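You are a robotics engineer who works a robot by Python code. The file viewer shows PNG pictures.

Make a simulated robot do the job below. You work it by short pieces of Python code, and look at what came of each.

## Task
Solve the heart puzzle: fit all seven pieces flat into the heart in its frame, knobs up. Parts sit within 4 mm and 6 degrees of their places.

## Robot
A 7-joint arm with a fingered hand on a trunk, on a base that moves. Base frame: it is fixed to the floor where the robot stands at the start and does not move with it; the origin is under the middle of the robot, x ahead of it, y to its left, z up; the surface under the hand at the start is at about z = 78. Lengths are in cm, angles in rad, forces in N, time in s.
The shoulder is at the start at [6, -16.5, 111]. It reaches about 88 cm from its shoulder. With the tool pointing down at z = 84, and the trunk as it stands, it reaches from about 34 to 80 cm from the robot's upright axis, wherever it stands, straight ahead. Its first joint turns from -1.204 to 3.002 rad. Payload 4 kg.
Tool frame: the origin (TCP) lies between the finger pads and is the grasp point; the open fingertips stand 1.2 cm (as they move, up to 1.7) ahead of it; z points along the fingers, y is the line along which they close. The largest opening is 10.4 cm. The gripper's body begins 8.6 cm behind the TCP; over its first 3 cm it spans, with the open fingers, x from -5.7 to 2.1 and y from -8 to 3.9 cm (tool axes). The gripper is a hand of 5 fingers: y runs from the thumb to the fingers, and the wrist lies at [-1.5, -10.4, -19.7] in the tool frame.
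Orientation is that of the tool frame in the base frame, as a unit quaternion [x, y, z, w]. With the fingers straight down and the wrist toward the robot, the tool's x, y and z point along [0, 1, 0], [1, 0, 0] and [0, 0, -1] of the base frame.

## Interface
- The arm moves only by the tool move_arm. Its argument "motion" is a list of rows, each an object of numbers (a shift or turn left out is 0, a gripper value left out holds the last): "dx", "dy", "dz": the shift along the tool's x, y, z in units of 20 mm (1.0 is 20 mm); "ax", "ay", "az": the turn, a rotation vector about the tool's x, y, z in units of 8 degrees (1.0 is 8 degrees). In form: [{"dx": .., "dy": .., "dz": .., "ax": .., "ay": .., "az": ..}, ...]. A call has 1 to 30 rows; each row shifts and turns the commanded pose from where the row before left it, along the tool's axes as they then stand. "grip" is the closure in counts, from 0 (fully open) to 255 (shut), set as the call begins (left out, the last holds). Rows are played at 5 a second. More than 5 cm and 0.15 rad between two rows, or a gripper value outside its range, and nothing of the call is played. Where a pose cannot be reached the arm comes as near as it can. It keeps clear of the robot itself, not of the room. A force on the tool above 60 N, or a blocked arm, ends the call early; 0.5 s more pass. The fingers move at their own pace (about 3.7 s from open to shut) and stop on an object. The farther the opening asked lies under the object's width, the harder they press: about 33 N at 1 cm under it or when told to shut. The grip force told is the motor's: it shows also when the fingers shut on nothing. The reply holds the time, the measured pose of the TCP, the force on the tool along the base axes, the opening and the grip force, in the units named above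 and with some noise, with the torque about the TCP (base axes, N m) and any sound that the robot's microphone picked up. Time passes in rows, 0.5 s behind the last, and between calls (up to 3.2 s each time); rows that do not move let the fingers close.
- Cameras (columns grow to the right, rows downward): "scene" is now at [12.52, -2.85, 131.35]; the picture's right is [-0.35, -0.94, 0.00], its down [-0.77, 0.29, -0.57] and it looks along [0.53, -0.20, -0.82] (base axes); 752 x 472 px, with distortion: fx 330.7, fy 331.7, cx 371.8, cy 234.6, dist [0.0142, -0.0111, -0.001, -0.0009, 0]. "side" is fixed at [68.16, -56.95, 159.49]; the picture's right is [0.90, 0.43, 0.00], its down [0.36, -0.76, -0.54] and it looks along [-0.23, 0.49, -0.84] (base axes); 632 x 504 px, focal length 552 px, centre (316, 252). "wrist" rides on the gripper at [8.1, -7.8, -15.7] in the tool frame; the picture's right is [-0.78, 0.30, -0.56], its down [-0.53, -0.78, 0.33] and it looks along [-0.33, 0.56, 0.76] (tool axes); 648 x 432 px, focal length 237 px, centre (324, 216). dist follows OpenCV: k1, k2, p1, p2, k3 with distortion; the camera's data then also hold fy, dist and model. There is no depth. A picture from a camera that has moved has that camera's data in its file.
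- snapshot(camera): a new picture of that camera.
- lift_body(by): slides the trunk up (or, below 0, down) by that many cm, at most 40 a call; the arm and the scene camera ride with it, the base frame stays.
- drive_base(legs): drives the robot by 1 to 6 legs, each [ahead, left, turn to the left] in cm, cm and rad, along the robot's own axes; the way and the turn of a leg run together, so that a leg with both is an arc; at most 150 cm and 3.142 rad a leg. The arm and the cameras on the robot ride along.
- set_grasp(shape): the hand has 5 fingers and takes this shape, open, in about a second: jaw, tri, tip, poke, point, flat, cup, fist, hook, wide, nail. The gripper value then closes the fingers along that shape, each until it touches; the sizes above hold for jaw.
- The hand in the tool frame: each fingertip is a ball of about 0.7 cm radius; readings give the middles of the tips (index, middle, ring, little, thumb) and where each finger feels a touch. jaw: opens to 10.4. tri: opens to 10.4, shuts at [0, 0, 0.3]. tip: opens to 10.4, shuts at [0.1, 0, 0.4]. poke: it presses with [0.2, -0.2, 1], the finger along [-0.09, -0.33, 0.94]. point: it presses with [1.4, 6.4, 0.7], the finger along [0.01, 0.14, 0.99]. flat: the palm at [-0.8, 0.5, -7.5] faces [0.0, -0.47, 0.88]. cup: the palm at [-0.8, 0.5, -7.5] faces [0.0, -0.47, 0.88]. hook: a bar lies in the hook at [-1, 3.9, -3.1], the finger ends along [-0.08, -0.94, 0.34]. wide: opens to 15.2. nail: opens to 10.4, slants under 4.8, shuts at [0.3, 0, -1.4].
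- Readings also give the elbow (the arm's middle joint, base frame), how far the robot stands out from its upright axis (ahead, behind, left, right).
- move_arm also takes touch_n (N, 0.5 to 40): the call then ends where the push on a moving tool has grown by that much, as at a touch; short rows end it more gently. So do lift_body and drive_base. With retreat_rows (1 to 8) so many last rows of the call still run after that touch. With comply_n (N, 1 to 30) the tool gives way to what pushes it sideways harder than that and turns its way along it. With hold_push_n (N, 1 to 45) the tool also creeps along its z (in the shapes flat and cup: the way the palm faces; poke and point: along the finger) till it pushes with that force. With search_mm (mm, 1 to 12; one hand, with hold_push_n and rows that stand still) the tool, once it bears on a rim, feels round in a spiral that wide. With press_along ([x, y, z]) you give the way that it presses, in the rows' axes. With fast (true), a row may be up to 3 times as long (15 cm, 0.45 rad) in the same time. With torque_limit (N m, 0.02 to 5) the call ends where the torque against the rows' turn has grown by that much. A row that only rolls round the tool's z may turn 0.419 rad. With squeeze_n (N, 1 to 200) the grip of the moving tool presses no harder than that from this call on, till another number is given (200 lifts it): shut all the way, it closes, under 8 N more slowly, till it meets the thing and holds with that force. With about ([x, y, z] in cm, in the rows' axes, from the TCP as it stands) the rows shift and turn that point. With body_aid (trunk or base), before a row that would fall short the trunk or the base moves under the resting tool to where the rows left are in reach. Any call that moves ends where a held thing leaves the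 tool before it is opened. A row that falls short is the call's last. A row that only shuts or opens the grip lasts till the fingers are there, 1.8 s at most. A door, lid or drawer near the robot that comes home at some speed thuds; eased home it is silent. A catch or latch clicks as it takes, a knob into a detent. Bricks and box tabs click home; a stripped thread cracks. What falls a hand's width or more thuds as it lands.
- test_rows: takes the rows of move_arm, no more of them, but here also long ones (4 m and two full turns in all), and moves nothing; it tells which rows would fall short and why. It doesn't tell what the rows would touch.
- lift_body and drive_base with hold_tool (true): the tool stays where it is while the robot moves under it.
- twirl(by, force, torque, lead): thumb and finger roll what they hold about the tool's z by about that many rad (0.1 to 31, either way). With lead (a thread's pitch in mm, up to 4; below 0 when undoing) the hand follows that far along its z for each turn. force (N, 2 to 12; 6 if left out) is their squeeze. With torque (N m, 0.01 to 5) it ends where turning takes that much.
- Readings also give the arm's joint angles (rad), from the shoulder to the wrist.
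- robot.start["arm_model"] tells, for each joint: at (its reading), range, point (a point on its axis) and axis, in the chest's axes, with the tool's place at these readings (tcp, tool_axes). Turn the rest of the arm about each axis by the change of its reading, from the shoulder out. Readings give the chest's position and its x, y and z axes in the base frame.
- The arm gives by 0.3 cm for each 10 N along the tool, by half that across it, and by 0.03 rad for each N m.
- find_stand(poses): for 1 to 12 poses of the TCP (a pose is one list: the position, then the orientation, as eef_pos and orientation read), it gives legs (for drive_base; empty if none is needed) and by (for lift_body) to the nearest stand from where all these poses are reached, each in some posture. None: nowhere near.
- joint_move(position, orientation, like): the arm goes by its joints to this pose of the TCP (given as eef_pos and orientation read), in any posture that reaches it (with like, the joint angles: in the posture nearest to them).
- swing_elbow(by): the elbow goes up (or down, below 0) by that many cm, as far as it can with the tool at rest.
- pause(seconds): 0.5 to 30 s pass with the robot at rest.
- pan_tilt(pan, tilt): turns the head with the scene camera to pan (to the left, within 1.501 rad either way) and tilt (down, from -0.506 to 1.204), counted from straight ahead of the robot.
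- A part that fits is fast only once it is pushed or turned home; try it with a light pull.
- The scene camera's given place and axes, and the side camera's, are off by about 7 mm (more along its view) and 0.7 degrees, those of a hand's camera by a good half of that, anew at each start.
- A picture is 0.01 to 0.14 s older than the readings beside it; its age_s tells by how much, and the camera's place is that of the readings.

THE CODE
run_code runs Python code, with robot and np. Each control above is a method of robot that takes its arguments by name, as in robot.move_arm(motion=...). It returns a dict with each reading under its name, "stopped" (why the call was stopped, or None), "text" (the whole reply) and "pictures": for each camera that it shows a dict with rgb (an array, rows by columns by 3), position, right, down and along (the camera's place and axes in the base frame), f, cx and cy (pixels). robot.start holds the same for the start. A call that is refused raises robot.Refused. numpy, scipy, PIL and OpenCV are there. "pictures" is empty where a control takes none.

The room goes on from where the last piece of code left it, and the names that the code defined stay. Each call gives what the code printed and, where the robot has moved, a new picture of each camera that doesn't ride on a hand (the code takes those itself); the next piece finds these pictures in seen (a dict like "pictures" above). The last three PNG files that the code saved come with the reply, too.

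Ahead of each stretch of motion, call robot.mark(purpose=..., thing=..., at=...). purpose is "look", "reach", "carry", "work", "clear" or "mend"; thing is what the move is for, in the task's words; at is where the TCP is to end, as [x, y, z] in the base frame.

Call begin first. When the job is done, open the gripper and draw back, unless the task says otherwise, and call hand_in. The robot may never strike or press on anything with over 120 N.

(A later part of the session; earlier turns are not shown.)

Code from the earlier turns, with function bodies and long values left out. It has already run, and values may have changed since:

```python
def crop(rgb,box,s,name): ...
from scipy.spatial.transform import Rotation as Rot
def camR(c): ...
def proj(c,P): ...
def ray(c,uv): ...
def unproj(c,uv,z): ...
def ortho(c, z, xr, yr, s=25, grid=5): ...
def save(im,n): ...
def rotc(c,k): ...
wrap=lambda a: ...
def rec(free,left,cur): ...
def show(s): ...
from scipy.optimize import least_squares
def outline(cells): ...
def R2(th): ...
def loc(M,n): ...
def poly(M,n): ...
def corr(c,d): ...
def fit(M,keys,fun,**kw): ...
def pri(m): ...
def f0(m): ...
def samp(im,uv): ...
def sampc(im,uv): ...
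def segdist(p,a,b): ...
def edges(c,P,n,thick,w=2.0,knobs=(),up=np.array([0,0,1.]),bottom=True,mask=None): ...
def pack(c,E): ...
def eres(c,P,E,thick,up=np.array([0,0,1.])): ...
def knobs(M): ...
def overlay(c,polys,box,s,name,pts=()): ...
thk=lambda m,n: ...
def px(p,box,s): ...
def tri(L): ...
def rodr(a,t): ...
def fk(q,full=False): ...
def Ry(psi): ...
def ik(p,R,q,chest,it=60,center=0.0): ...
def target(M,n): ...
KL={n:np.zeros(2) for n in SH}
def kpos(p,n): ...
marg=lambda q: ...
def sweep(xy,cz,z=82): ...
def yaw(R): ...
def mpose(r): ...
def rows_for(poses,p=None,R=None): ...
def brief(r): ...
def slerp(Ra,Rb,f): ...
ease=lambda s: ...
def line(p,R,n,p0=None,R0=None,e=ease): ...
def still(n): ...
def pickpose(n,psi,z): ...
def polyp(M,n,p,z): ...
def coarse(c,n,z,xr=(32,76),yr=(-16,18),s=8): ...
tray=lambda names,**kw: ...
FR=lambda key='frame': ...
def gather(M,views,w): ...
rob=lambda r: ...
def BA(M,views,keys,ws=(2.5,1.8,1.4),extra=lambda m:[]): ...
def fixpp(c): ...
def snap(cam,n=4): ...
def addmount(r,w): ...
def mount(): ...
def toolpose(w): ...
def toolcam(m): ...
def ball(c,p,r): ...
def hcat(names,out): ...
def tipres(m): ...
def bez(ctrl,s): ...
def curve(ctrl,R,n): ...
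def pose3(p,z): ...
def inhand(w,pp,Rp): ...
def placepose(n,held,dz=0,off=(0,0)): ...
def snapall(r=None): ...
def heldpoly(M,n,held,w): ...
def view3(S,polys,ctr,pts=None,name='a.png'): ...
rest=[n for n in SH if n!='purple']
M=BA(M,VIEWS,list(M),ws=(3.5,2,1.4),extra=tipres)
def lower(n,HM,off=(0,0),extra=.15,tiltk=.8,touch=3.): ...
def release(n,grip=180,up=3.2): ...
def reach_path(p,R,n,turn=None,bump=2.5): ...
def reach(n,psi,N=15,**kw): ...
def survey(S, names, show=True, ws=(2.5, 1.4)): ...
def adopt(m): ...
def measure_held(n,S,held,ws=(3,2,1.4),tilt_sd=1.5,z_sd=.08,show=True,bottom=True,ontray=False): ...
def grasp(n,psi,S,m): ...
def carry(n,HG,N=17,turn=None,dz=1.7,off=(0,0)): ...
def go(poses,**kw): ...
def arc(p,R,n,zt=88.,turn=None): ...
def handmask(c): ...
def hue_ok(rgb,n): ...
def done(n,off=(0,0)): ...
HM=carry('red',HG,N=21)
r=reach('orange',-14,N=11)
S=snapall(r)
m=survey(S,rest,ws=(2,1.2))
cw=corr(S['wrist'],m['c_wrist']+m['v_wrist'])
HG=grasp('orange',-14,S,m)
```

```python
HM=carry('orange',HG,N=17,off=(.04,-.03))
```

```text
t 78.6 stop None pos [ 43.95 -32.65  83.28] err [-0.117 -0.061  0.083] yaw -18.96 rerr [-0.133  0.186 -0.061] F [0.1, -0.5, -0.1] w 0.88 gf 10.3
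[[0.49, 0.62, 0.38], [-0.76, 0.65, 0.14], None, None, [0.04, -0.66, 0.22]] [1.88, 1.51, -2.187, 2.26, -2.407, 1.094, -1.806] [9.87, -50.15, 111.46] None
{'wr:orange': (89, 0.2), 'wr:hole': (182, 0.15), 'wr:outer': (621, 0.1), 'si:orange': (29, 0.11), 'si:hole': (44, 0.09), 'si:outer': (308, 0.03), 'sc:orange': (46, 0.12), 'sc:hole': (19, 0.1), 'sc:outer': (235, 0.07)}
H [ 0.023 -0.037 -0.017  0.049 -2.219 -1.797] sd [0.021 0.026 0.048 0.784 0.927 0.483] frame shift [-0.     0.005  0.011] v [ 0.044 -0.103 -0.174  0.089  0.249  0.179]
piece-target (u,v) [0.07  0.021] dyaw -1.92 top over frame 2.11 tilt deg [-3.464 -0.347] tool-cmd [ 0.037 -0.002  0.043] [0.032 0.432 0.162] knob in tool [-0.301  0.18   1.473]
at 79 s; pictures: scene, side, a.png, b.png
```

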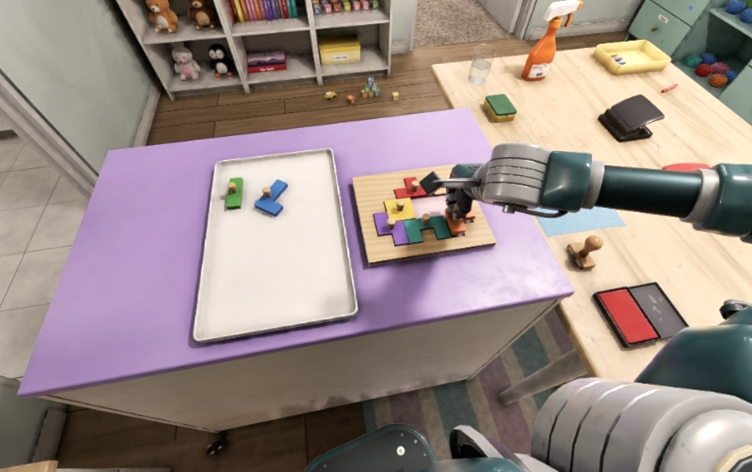

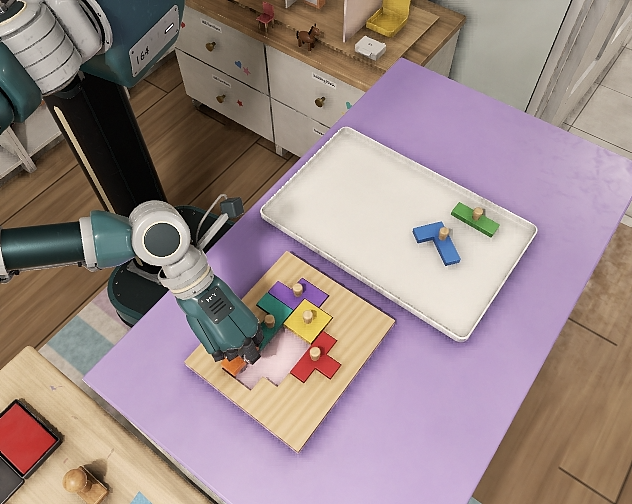

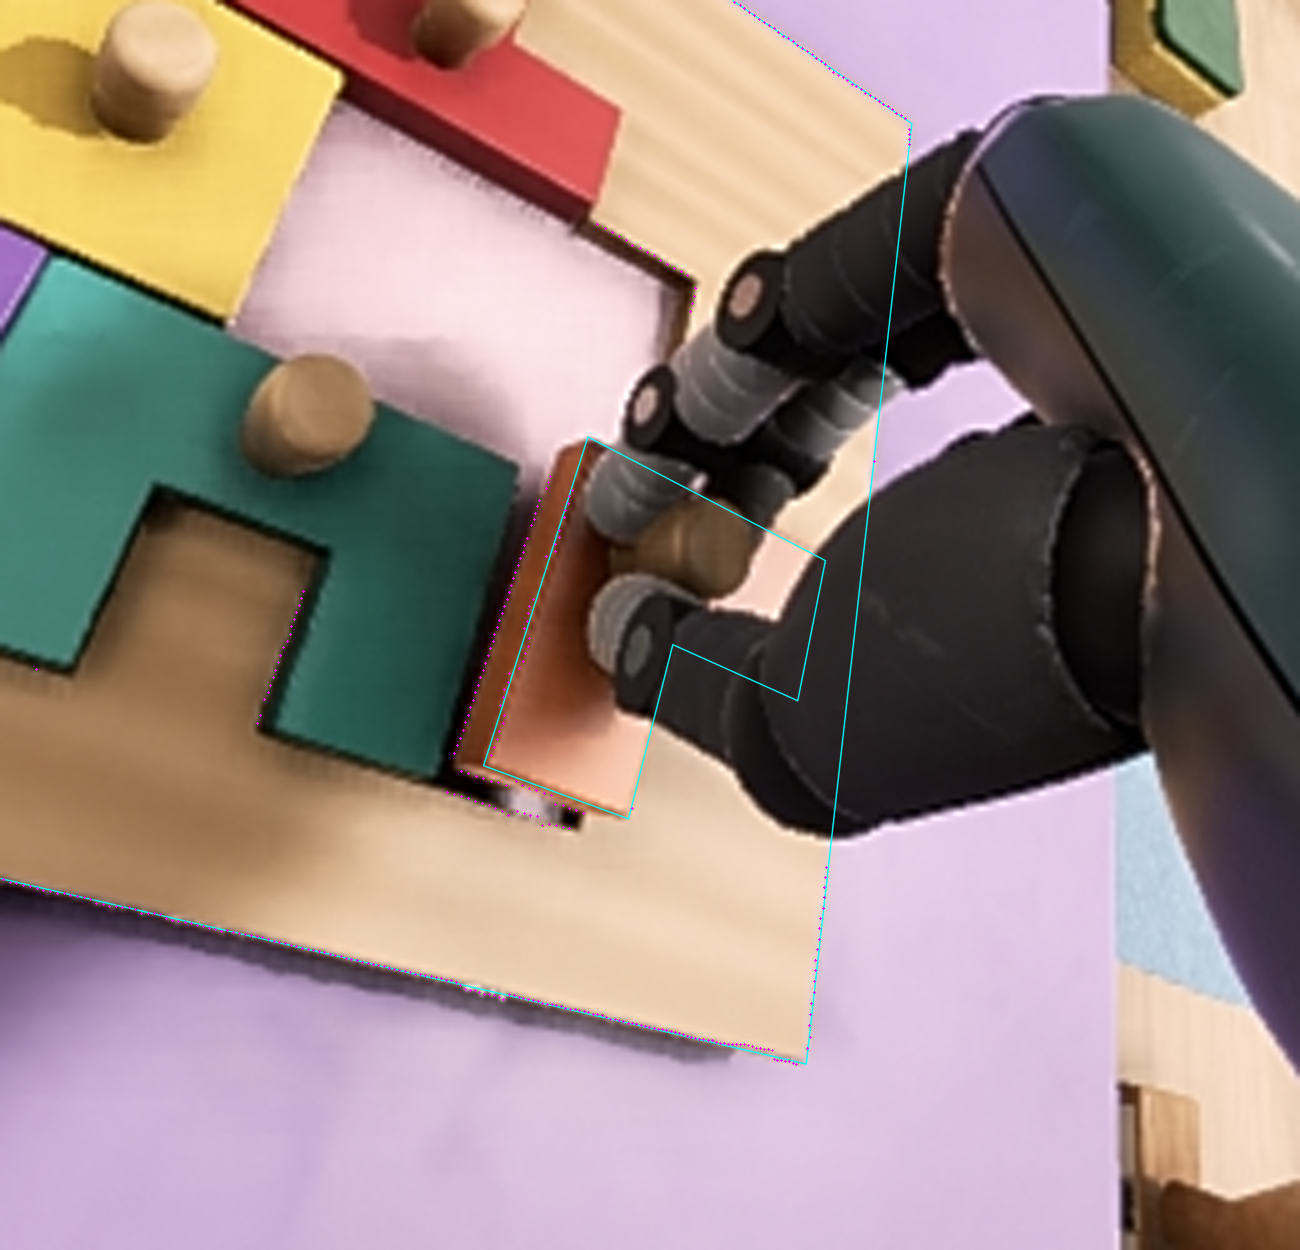

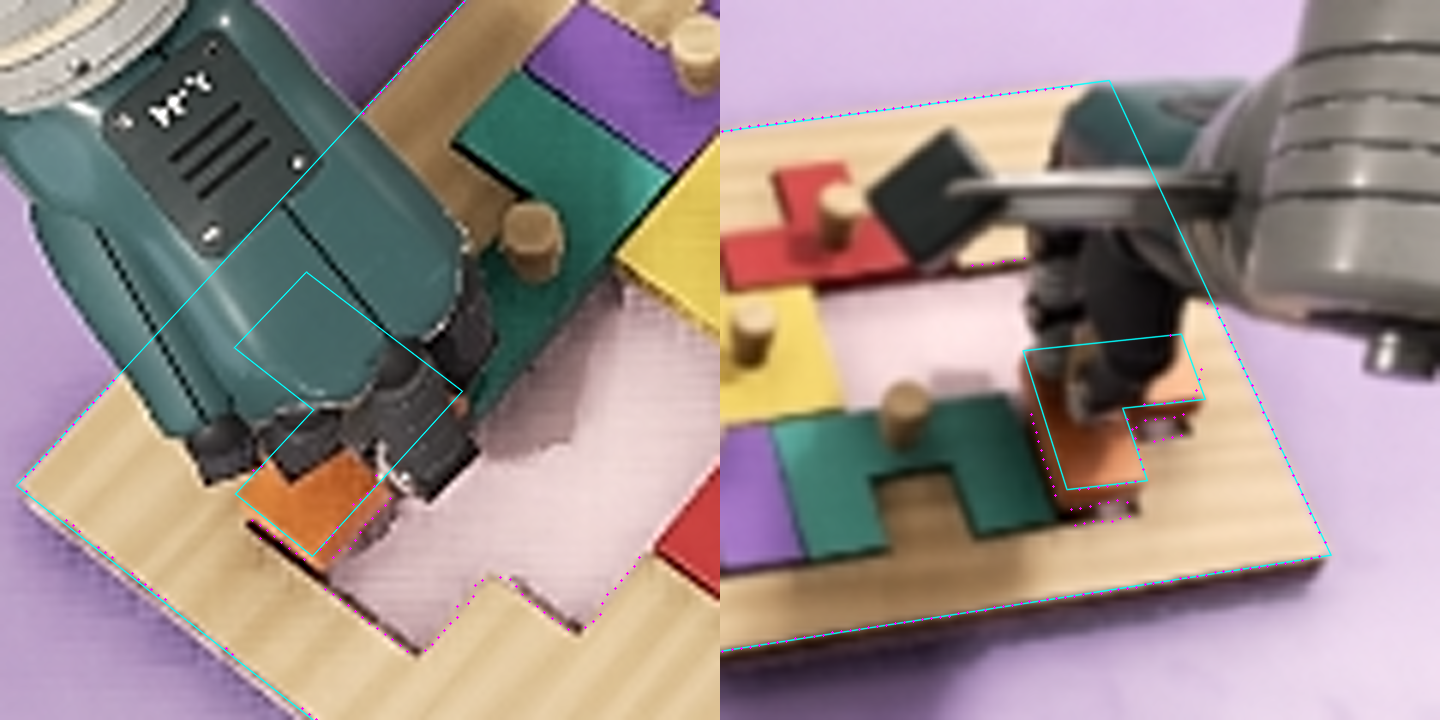

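```python
r=lower('orange',HM,off=(0.015,-0.015),extra=.1); S=snapall(r); HM2=measure_held('orange',S,HM['held'],bottom=False,ws=(1.5,1.2))
```

```text
t 81.0 stop None pos [ 44.05 -32.61  81.41] err [-0.056 -0.076  0.015] yaw -17.11 rerr [-0.074 -0.238 -0.127] F [-0.2, 0.2, 0.9] w 0.88 gf 9.3
mean F [-0.15, -0.38, 0.54] [0.01, -0.02, -0.01] [[0.5, 0.61, 0.45], [-0.75, 0.72, 0.23], None, None, [-0.02, -0.6, 0.1]] None
{'wr:orange': (56, 0.18), 'wr:hole': (167, 0.09), 'wr:outer': (465, 0.1), 'si:orange': (15, 0.14), 'si:hole': (40, 0.1), 'si:outer': (331, 0.03), 'sc:orange': (34, 0.21), 'sc:hole': (5, 0.11), 'sc:outer': (238, 0.08)}
H [-0.218  0.027 -0.062 -0.752  0.507  2.157] sd [0.034 0.044 0.068 1.137 1.123 0.66 ] frame shift [-0.004  0.005  0.025] v [ 0.048 -0.185 -0.108  0.241  0.148  0.116]
piece-target (u,v) [-0.036 -0.216] dyaw 2.05 top over frame 0.21 tilt deg [-0.573  0.669] tool-cmd [0.058 0.063 0.025] [-0.016  0.057  0.059] knob in tool [-0.346 -0.021  1.539]
at 81 s; pictures: scene, side, a.png, b.png
```

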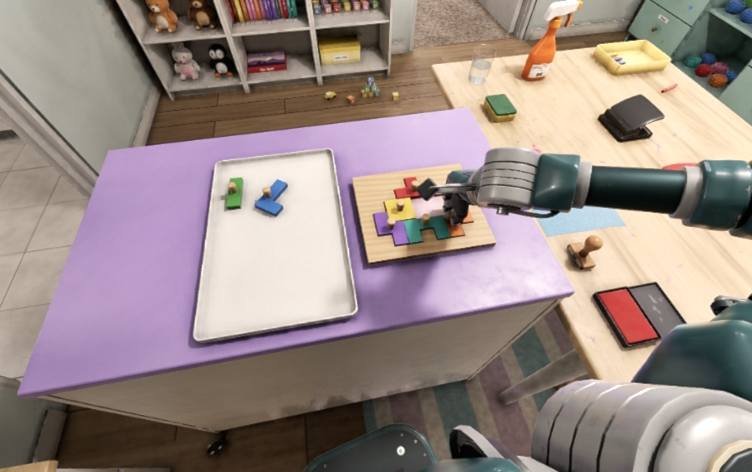

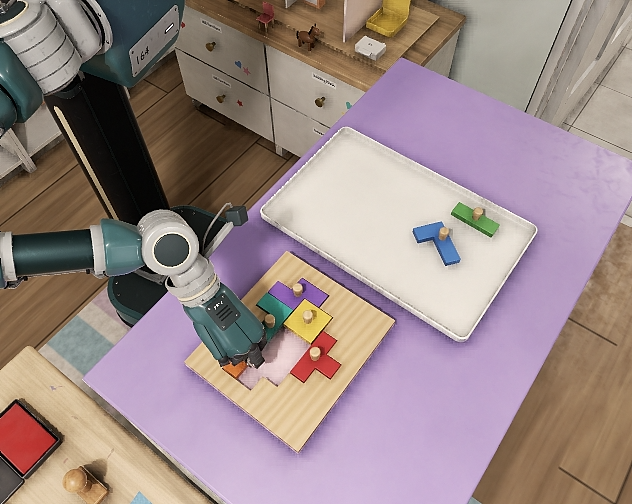

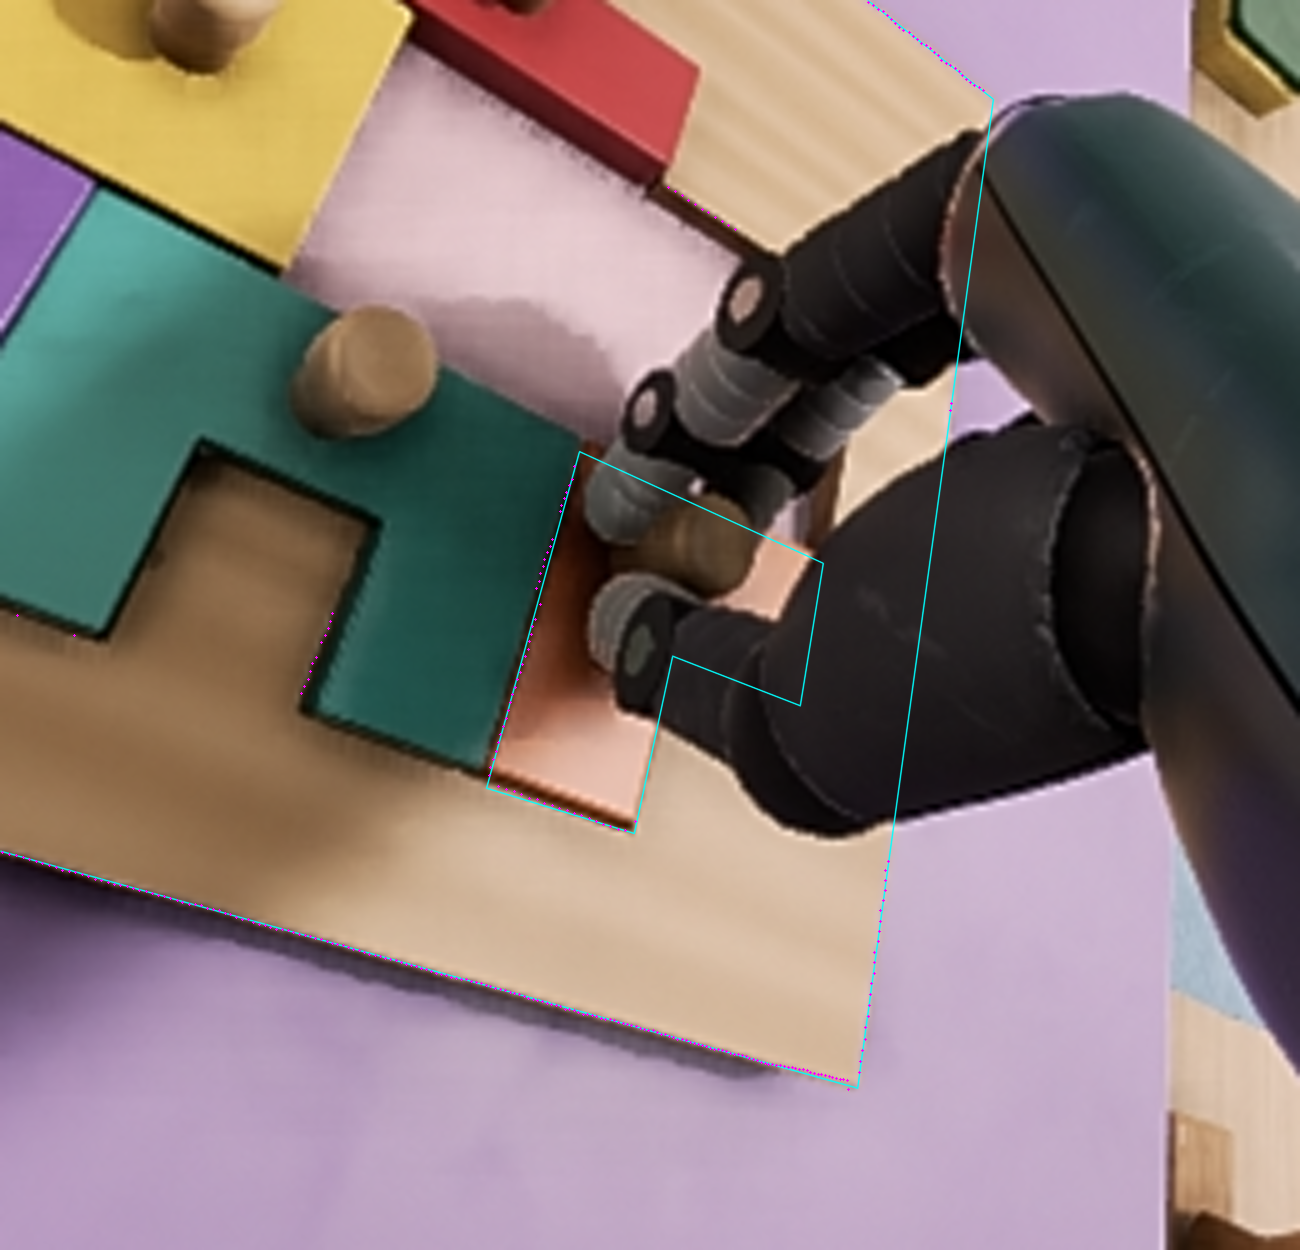

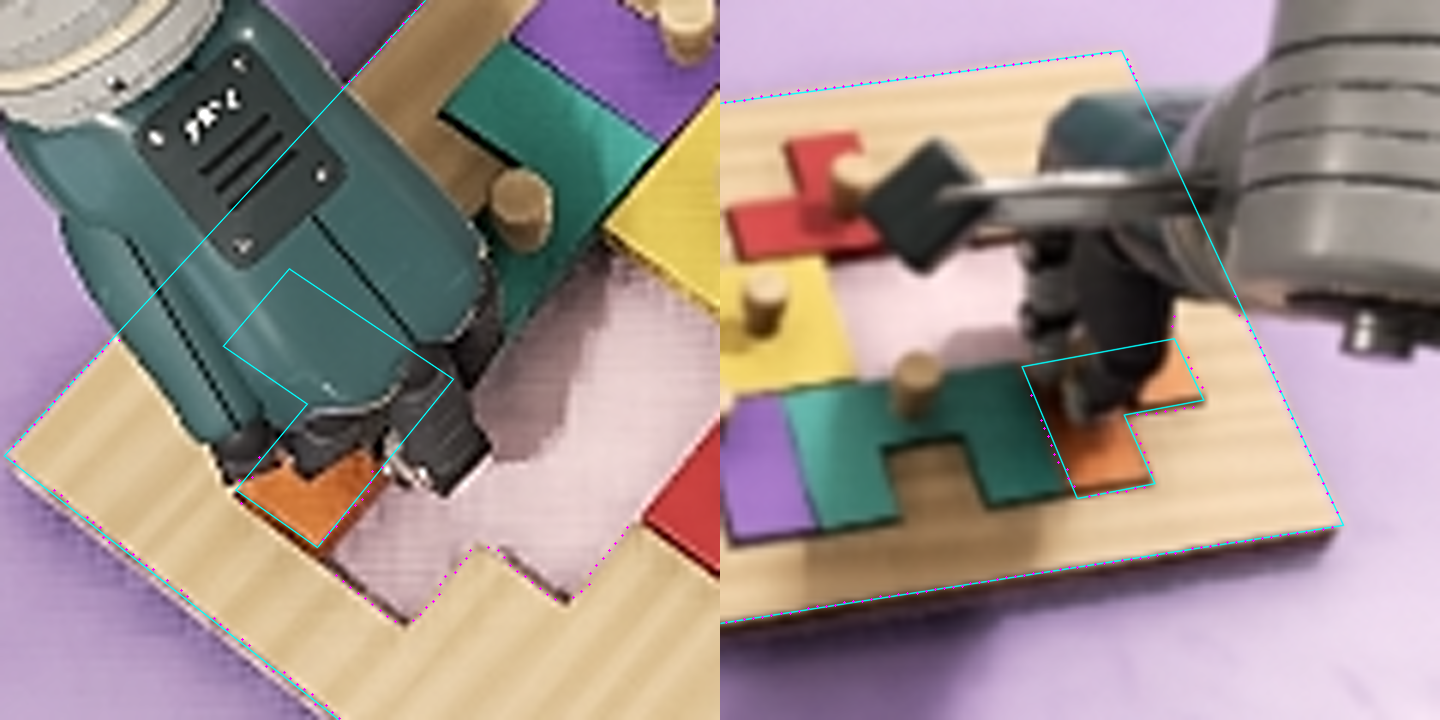

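```python
KL['blue']=np.array([.02,-.89])
release('orange'); done('orange')
r=reach('blue',-14,N=16); S=snapall(r); m=survey(S,rest,ws=(2,1.2))
```

```text
t 83.8 stop None pos [ 43.95 -32.59  84.69] err [-0.156 -0.056  0.095] yaw -17.11 rerr [-0.166 -0.306 -0.125] F [0.2, 0.3, -1.1] w 3.04 gf 0.1
t 87.4 stop None pos [64.43  0.52 84.8 ] err [-0.142 -0.075  0.15 ] yaw -13.81 rerr [0.251 0.051 0.192] F [0.7, 0.2, 0.2] w 3.04 gf 0.0
[1.646, 0.321, -1.88, 1.482, -2.149, 1.234, -1.55] [38.76, -25.41, 112.98]
green moved [-0.026  0.043 -0.463] {'wr': (131, 0.17), 'si': (33, 0.08), 'sc': (38, 0.1)}
blue moved [ 0.008 -0.001 -0.1  ] {'wr': (152, 0.18), 'si': (104, 0.07), 'sc': (73, 0.14)}
frame moved [-0.001  0.    -0.034] {'wr': (95, 0.08), 'si': (366, 0.03), 'sc': (263, 0.08)}
Ppurple off (u,v) [-0.012  0.022] -0.15 {'si': (50, 0.1), 'sc': (30, 0.19)}
Pyellow off (u,v) [0.104 0.007] -0.21 {'wr': (17, 0.31), 'si': (79, 0.02), 'sc': (43, 0.12)}
Pteal off (u,v) [ 0.024 -0.052] -0.32 {'si': (98, 0.09), 'sc': (65, 0.15)}
Pred off (u,v) [-0.014  0.104] 0.43 {'wr': (29, 0.13), 'si': (71, 0.12), 'sc': (45, 0.14)}
Porange off (u,v) [-0.069 -0.011] 0.62 {'si': (76, 0.11), 'sc': (46, 0.22)}
zq-zf [0.395] {'wrist': array([ 0.077,  0.019,  0.145, -0.142,  0.063,  0.009]), 'side': array([-0.   , -0.001, -0.   , -0.001, -0.   ,  0.   ]), 'scene': array([-0.002,  0.   ,  0.009,  0.005,  0.016, -0.011])}
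at 87 s; pictures: scene, side, a.png, b.png
```

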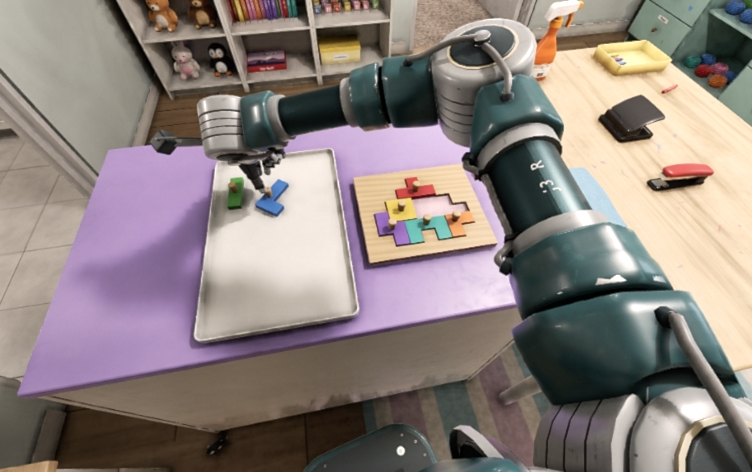

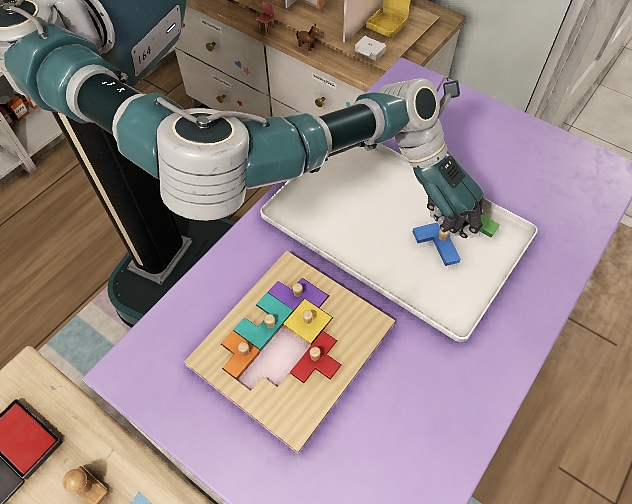

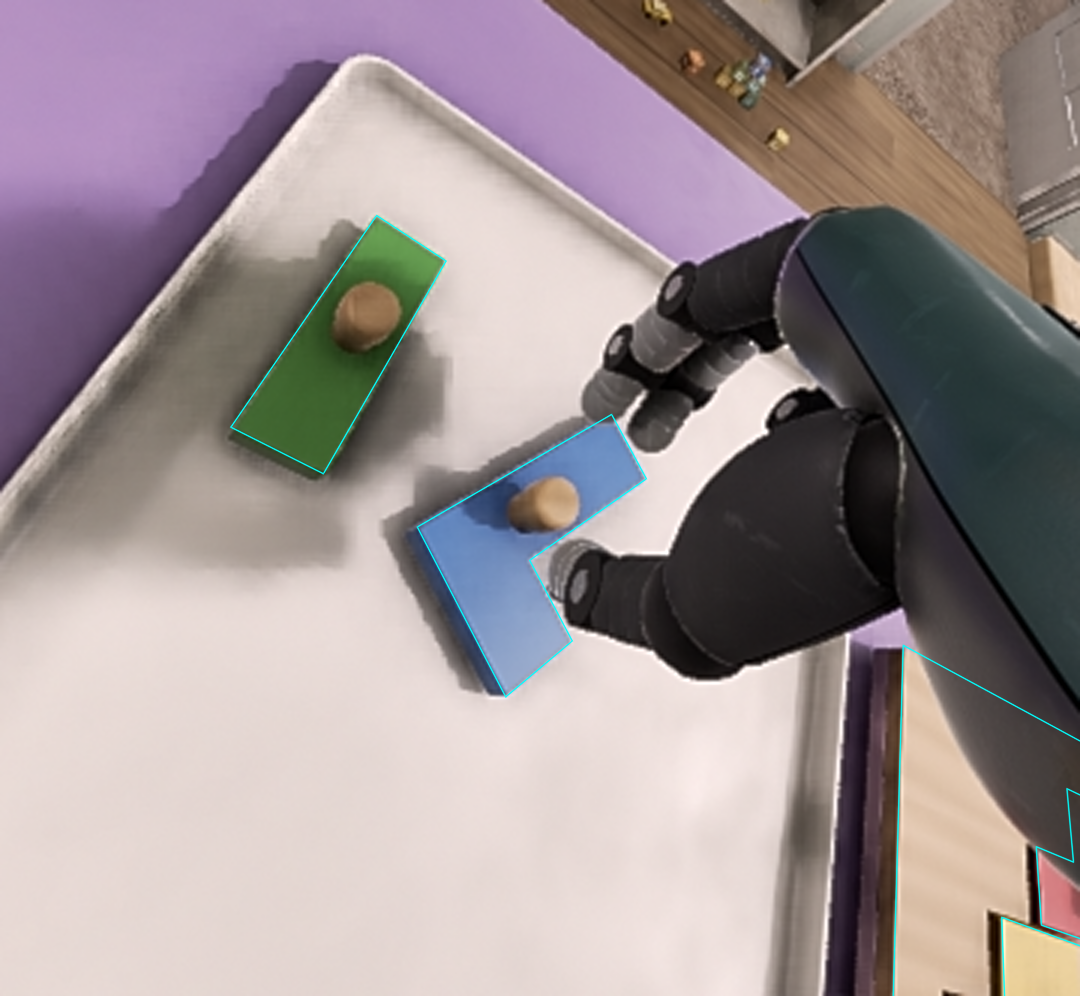

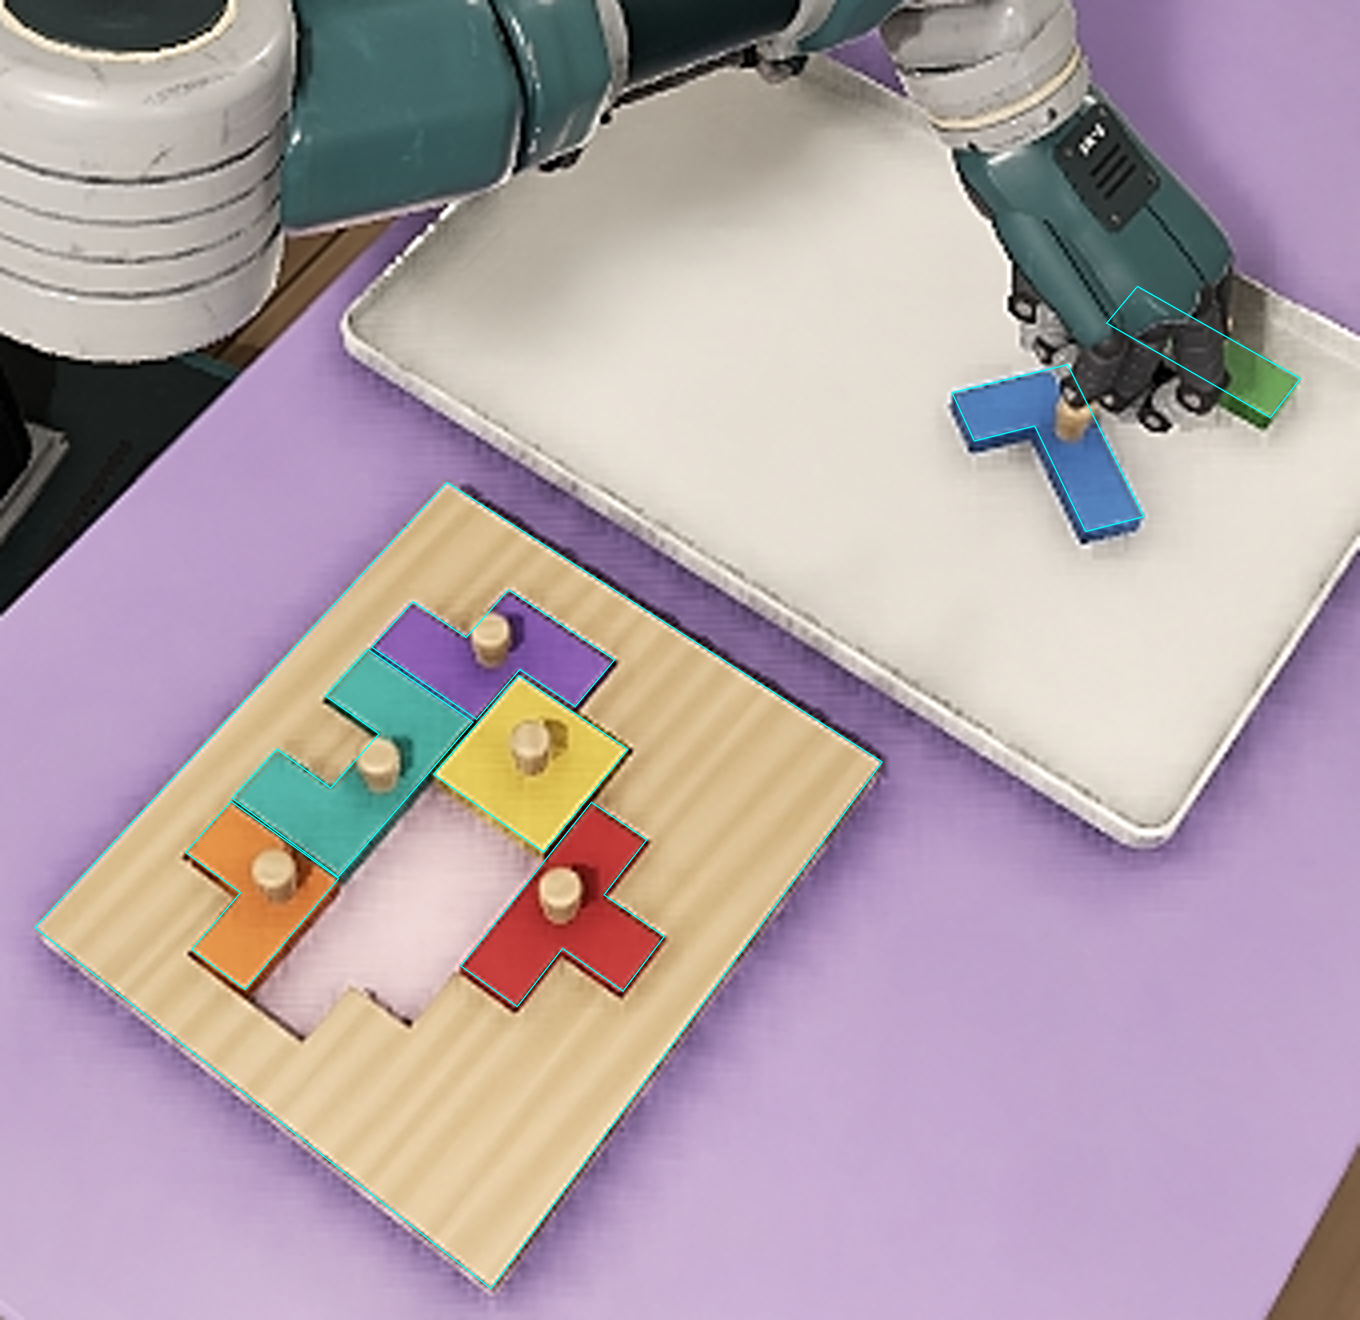

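```python
adopt(m); HG=grasp('blue',-14,S,m)
```

```text
tool-cmd by vision [-0.102 -0.056  0.079]
t 88.7 stop None pos [64.44  0.61 80.87] err [-0.243 -0.041 -0.101] yaw -13.81 rerr [0.251 0.051 0.192] F [-0.7, -0.8, 0.3] w 3.04 gf 0.2
t 90.4 stop None pos [64.43  0.6  80.89] err [-0.253 -0.051 -0.081] yaw -13.81 rerr [0.251 0.051 0.192] F [-0.3, -0.6, 0.4] w 1.07 gf 10.2
[[0.8, 0.84, 0.38], [-0.88, 1.37, 0.38], [-2.49, -0.69, -5.93], [-3.71, -0.87, -6.5], [-0.06, -1.02, 0.22]] [[0.49, 0.71, 0.32], [-0.65, 0.88, 0.16], None, None, [-0.14, -0.48, 0.07]] [0.21, 0.0, 0.06]
{'wr:blue': (55, 0.46), 'wr:hole': (10, 0.1), 'wr:outer': (47, 0.14), 'si:blue': (69, 0.35), 'si:hole': (41, 0.1), 'si:outer': (350, 0.03), 'sc:blue': (46, 0.43), 'sc:hole': (25, 0.03), 'sc:outer': (242, 0.08)}
H [-0.004 -0.001 -0.096  0.237  0.789 -0.211] sd [0.039 0.029 0.043 0.767 0.585 0.443] frame shift [0.    0.014 0.047] v [ 0.02  -0.029  0.082  0.041 -0.116 -0.08 ]
piece-target (u,v) [-32.981   8.178] dyaw 52.64 top over frame -0.34 tilt deg [ 0.684 -0.452] tool-cmd [-0.105 -0.078  0.042] [ 0.213 -0.104  0.082] knob in tool [-0.22  -0.102  1.659]
at 90 s; pictures: scene, side, a.png, b.png
```

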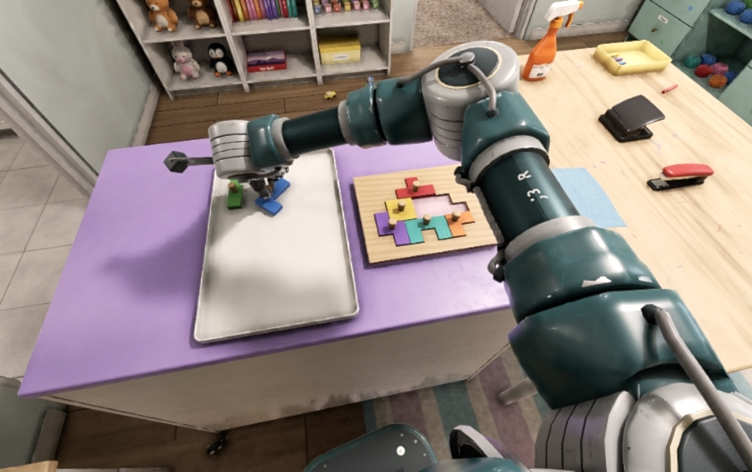

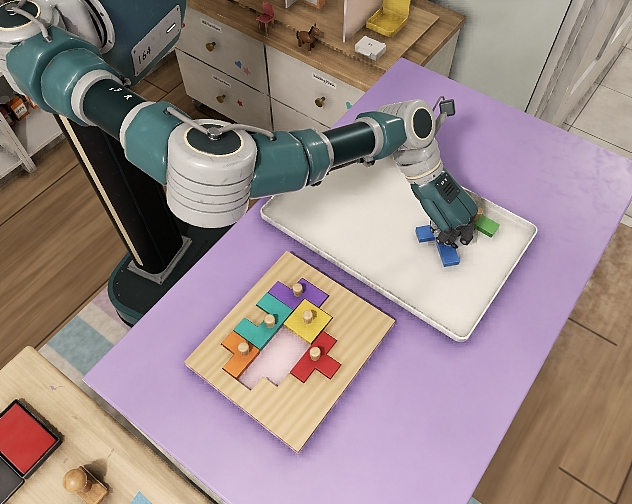

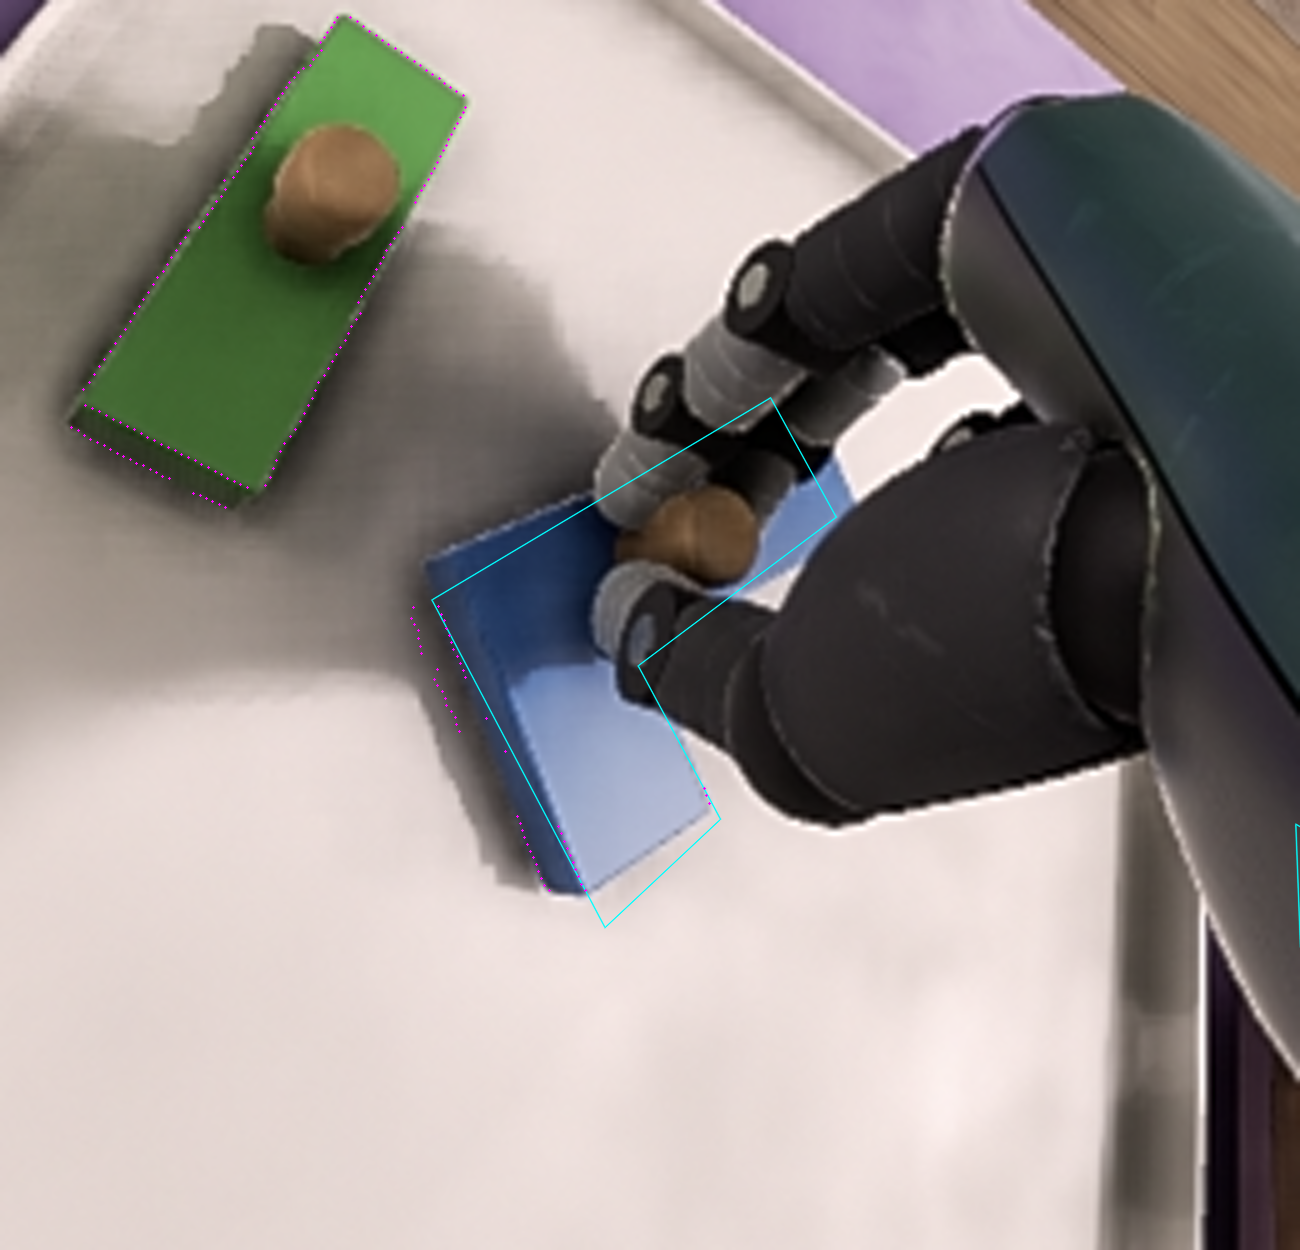

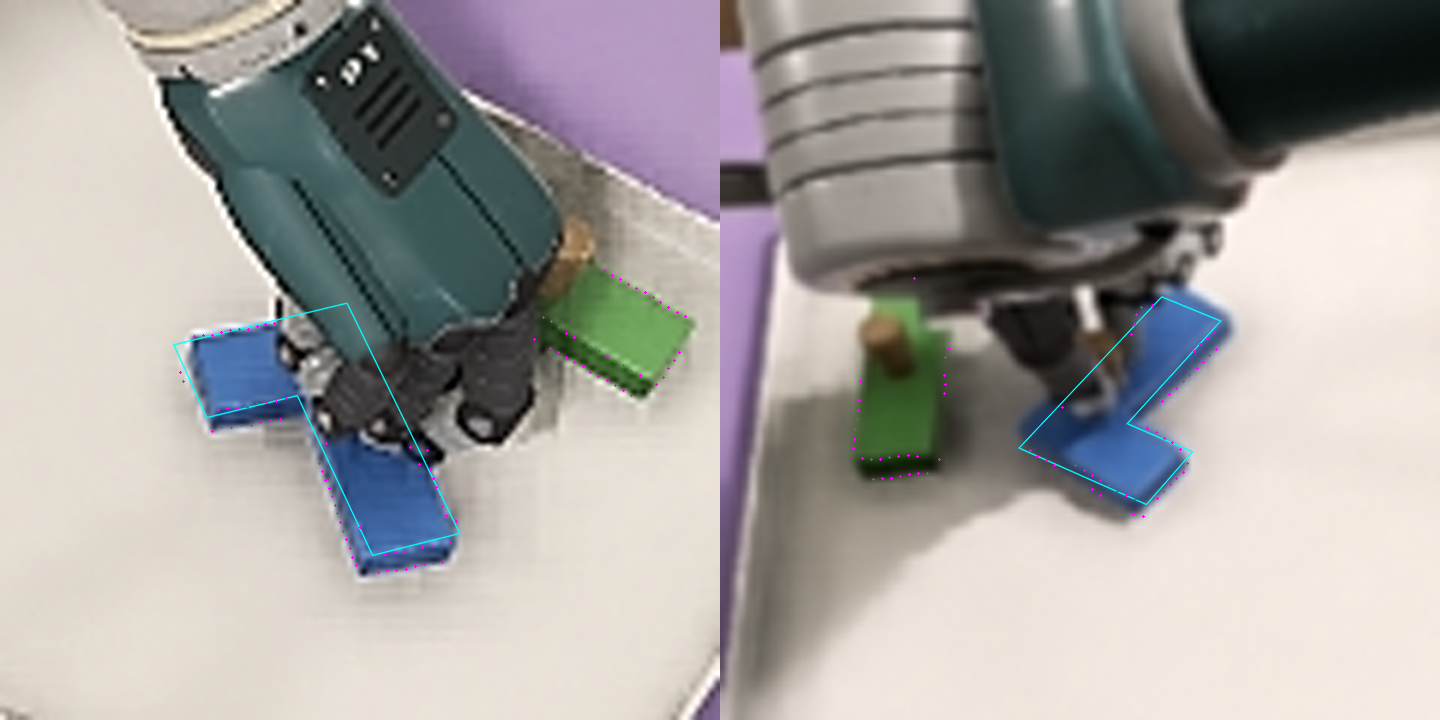

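```python
def reinit(n,held,pts):
    ct=toolcam(M); L=loc(M,n); L=np.c_[L,np.zeros(len(L))]; uv=px(pts,(190,150),5)
    k=[np.argmin(np.linalg.norm(proj(ct,L@held[1].T+held[0])-u,axis=1)) for u in uv]
    h=lambda x:(held[0]+x[:3],Rot.from_rotvec(np.radians(x[3:])).as_matrix()@held[1])
    r=least_squares(lambda x:np.r_[(proj(ct,L[k]@h(x)[1].T+h(x)[0])-uv).ravel()/.5,(h(x)[0][2]-1.45)/.1,x[3:5]/2],np.zeros(6)); print(r.x,r.fun); return h(r.x)
S=snapall(); h=reinit('blue',HG['held'],[(453,553),(588,890),(711,808)])
HG=measure_held('blue',S,h,ontray=True,ws=(2,1.4,1.2),z_sd=.15)
```

```text
[-0.24   0.405 -0.11  -2.006  0.815  6.28 ] [-0.056 -0.88  -0.408  1.562  0.758 -0.928  1.102 -1.003  0.408]
{'wr:blue': (125, 0.21), 'wr:hole': (9, 0.1), 'wr:outer': (47, 0.14), 'si:blue': (68, 0.09), 'si:hole': (41, 0.1), 'si:outer': (369, 0.03), 'sc:blue': (66, 0.19), 'sc:hole': (25, 0.03), 'sc:outer': (242, 0.08)}
H [-0.08   0.12   0.164  0.833 -0.299  0.303] sd [0.013 0.019 0.031 0.637 0.496 0.313] frame shift [-0.     0.01   0.048] v [ 0.018 -0.022  0.075  0.022 -0.127 -0.087]
piece-target (u,v) [-32.827   8.469] dyaw 46.65 top over frame -0.06 tilt deg [-1.817 -1.563] tool-cmd [-0.107 -0.077  0.047] [ 0.208 -0.126  0.083] knob in tool [-0.287  0.252  1.395]
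at 90 s; pictures: a.png, b.png
```

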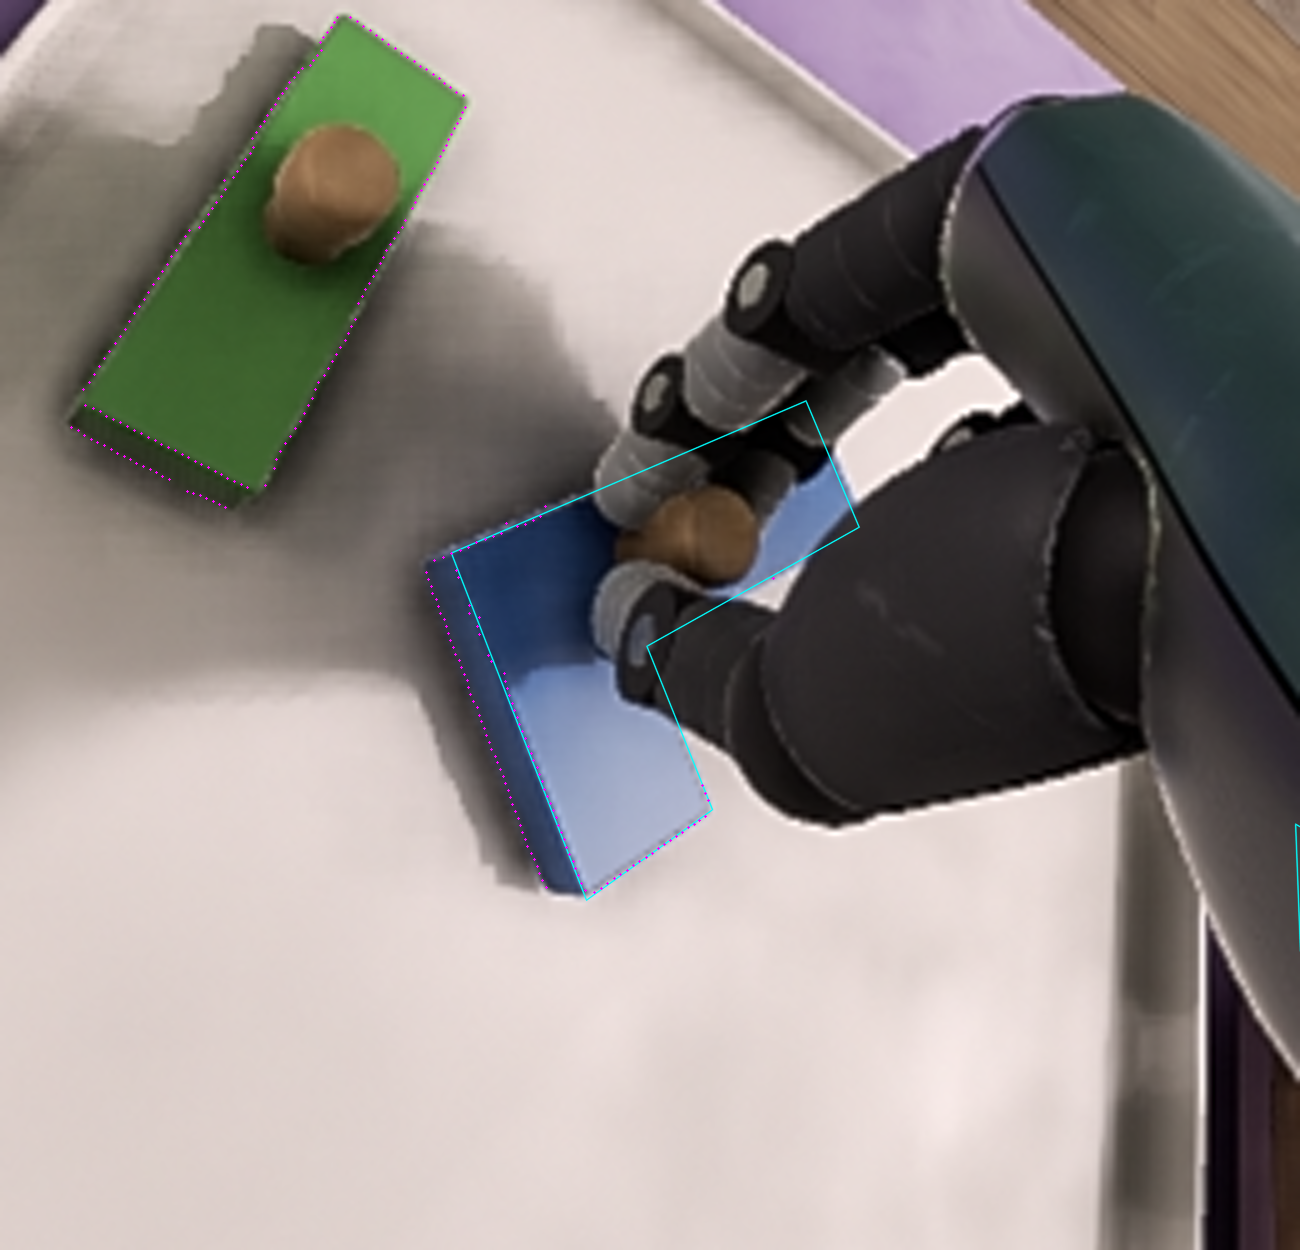

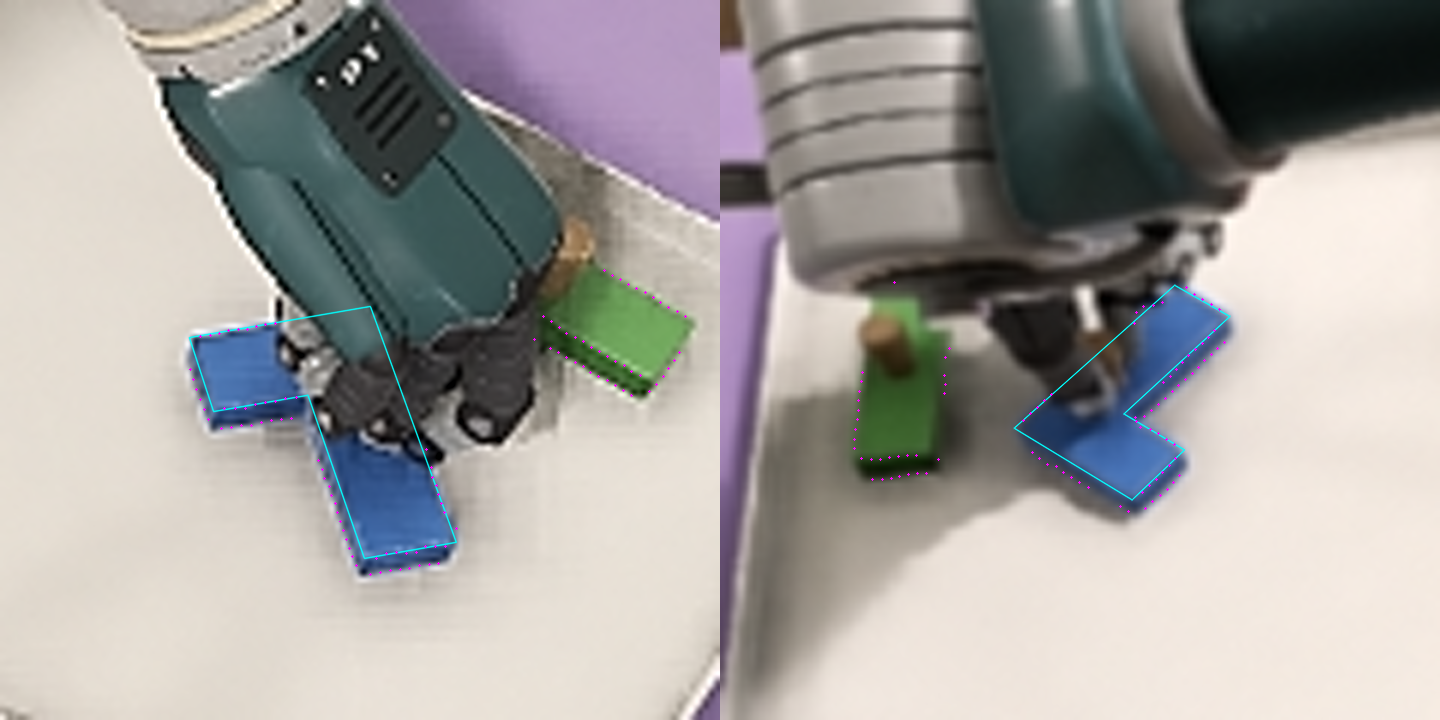

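```python
HM=carry('blue',HG,N=19,dz=1.85,off=(.04,.01))
```

```text
t 94.7 stop None pos [ 50.65 -29.83  83.26] err [-0.157 -0.016 -0.056] yaw -60.45 rerr [-0.     0.     0.248] F [-0.7, 0.5, -0.1] w 0.93 gf 10.1
[[0.47, 0.71, 0.32], [-0.67, 0.92, 0.23], None, None, [-0.22, -0.52, 0.18]] [1.731, 1.033, -2.025, 1.998, -2.206, 1.564, -1.033] [25.04, -44.61, 113.33] None
{'wr:blue': (123, 0.06), 'wr:hole': (142, 0.14), 'wr:outer': (546, 0.06), 'si:blue': (33, 0.06), 'si:hole': (36, 0.1), 'si:outer': (304, 0.05), 'sc:blue': (59, 0.1), 'sc:hole': (12, 0.0), 'sc:outer': (221, 0.08)}
H [ 0.049 -0.012 -0.01  -2.3   -0.259  2.876] sd [0.017 0.016 0.034 0.525 0.809 0.339] frame shift [0.014 0.004 0.001] v [ 0.268 -0.206 -0.047  0.007  0.308  0.097]
piece-target (u,v) [0.094 0.056] dyaw 3.32 top over frame 2.29 tilt deg [-2.481  2.186] tool-cmd [-0.003 -0.05   0.066] [ 0.284 -0.021  0.441] knob in tool [-0.286  0.26   1.44 ]
at 95 s; pictures: scene, side, a.png, b.png
```

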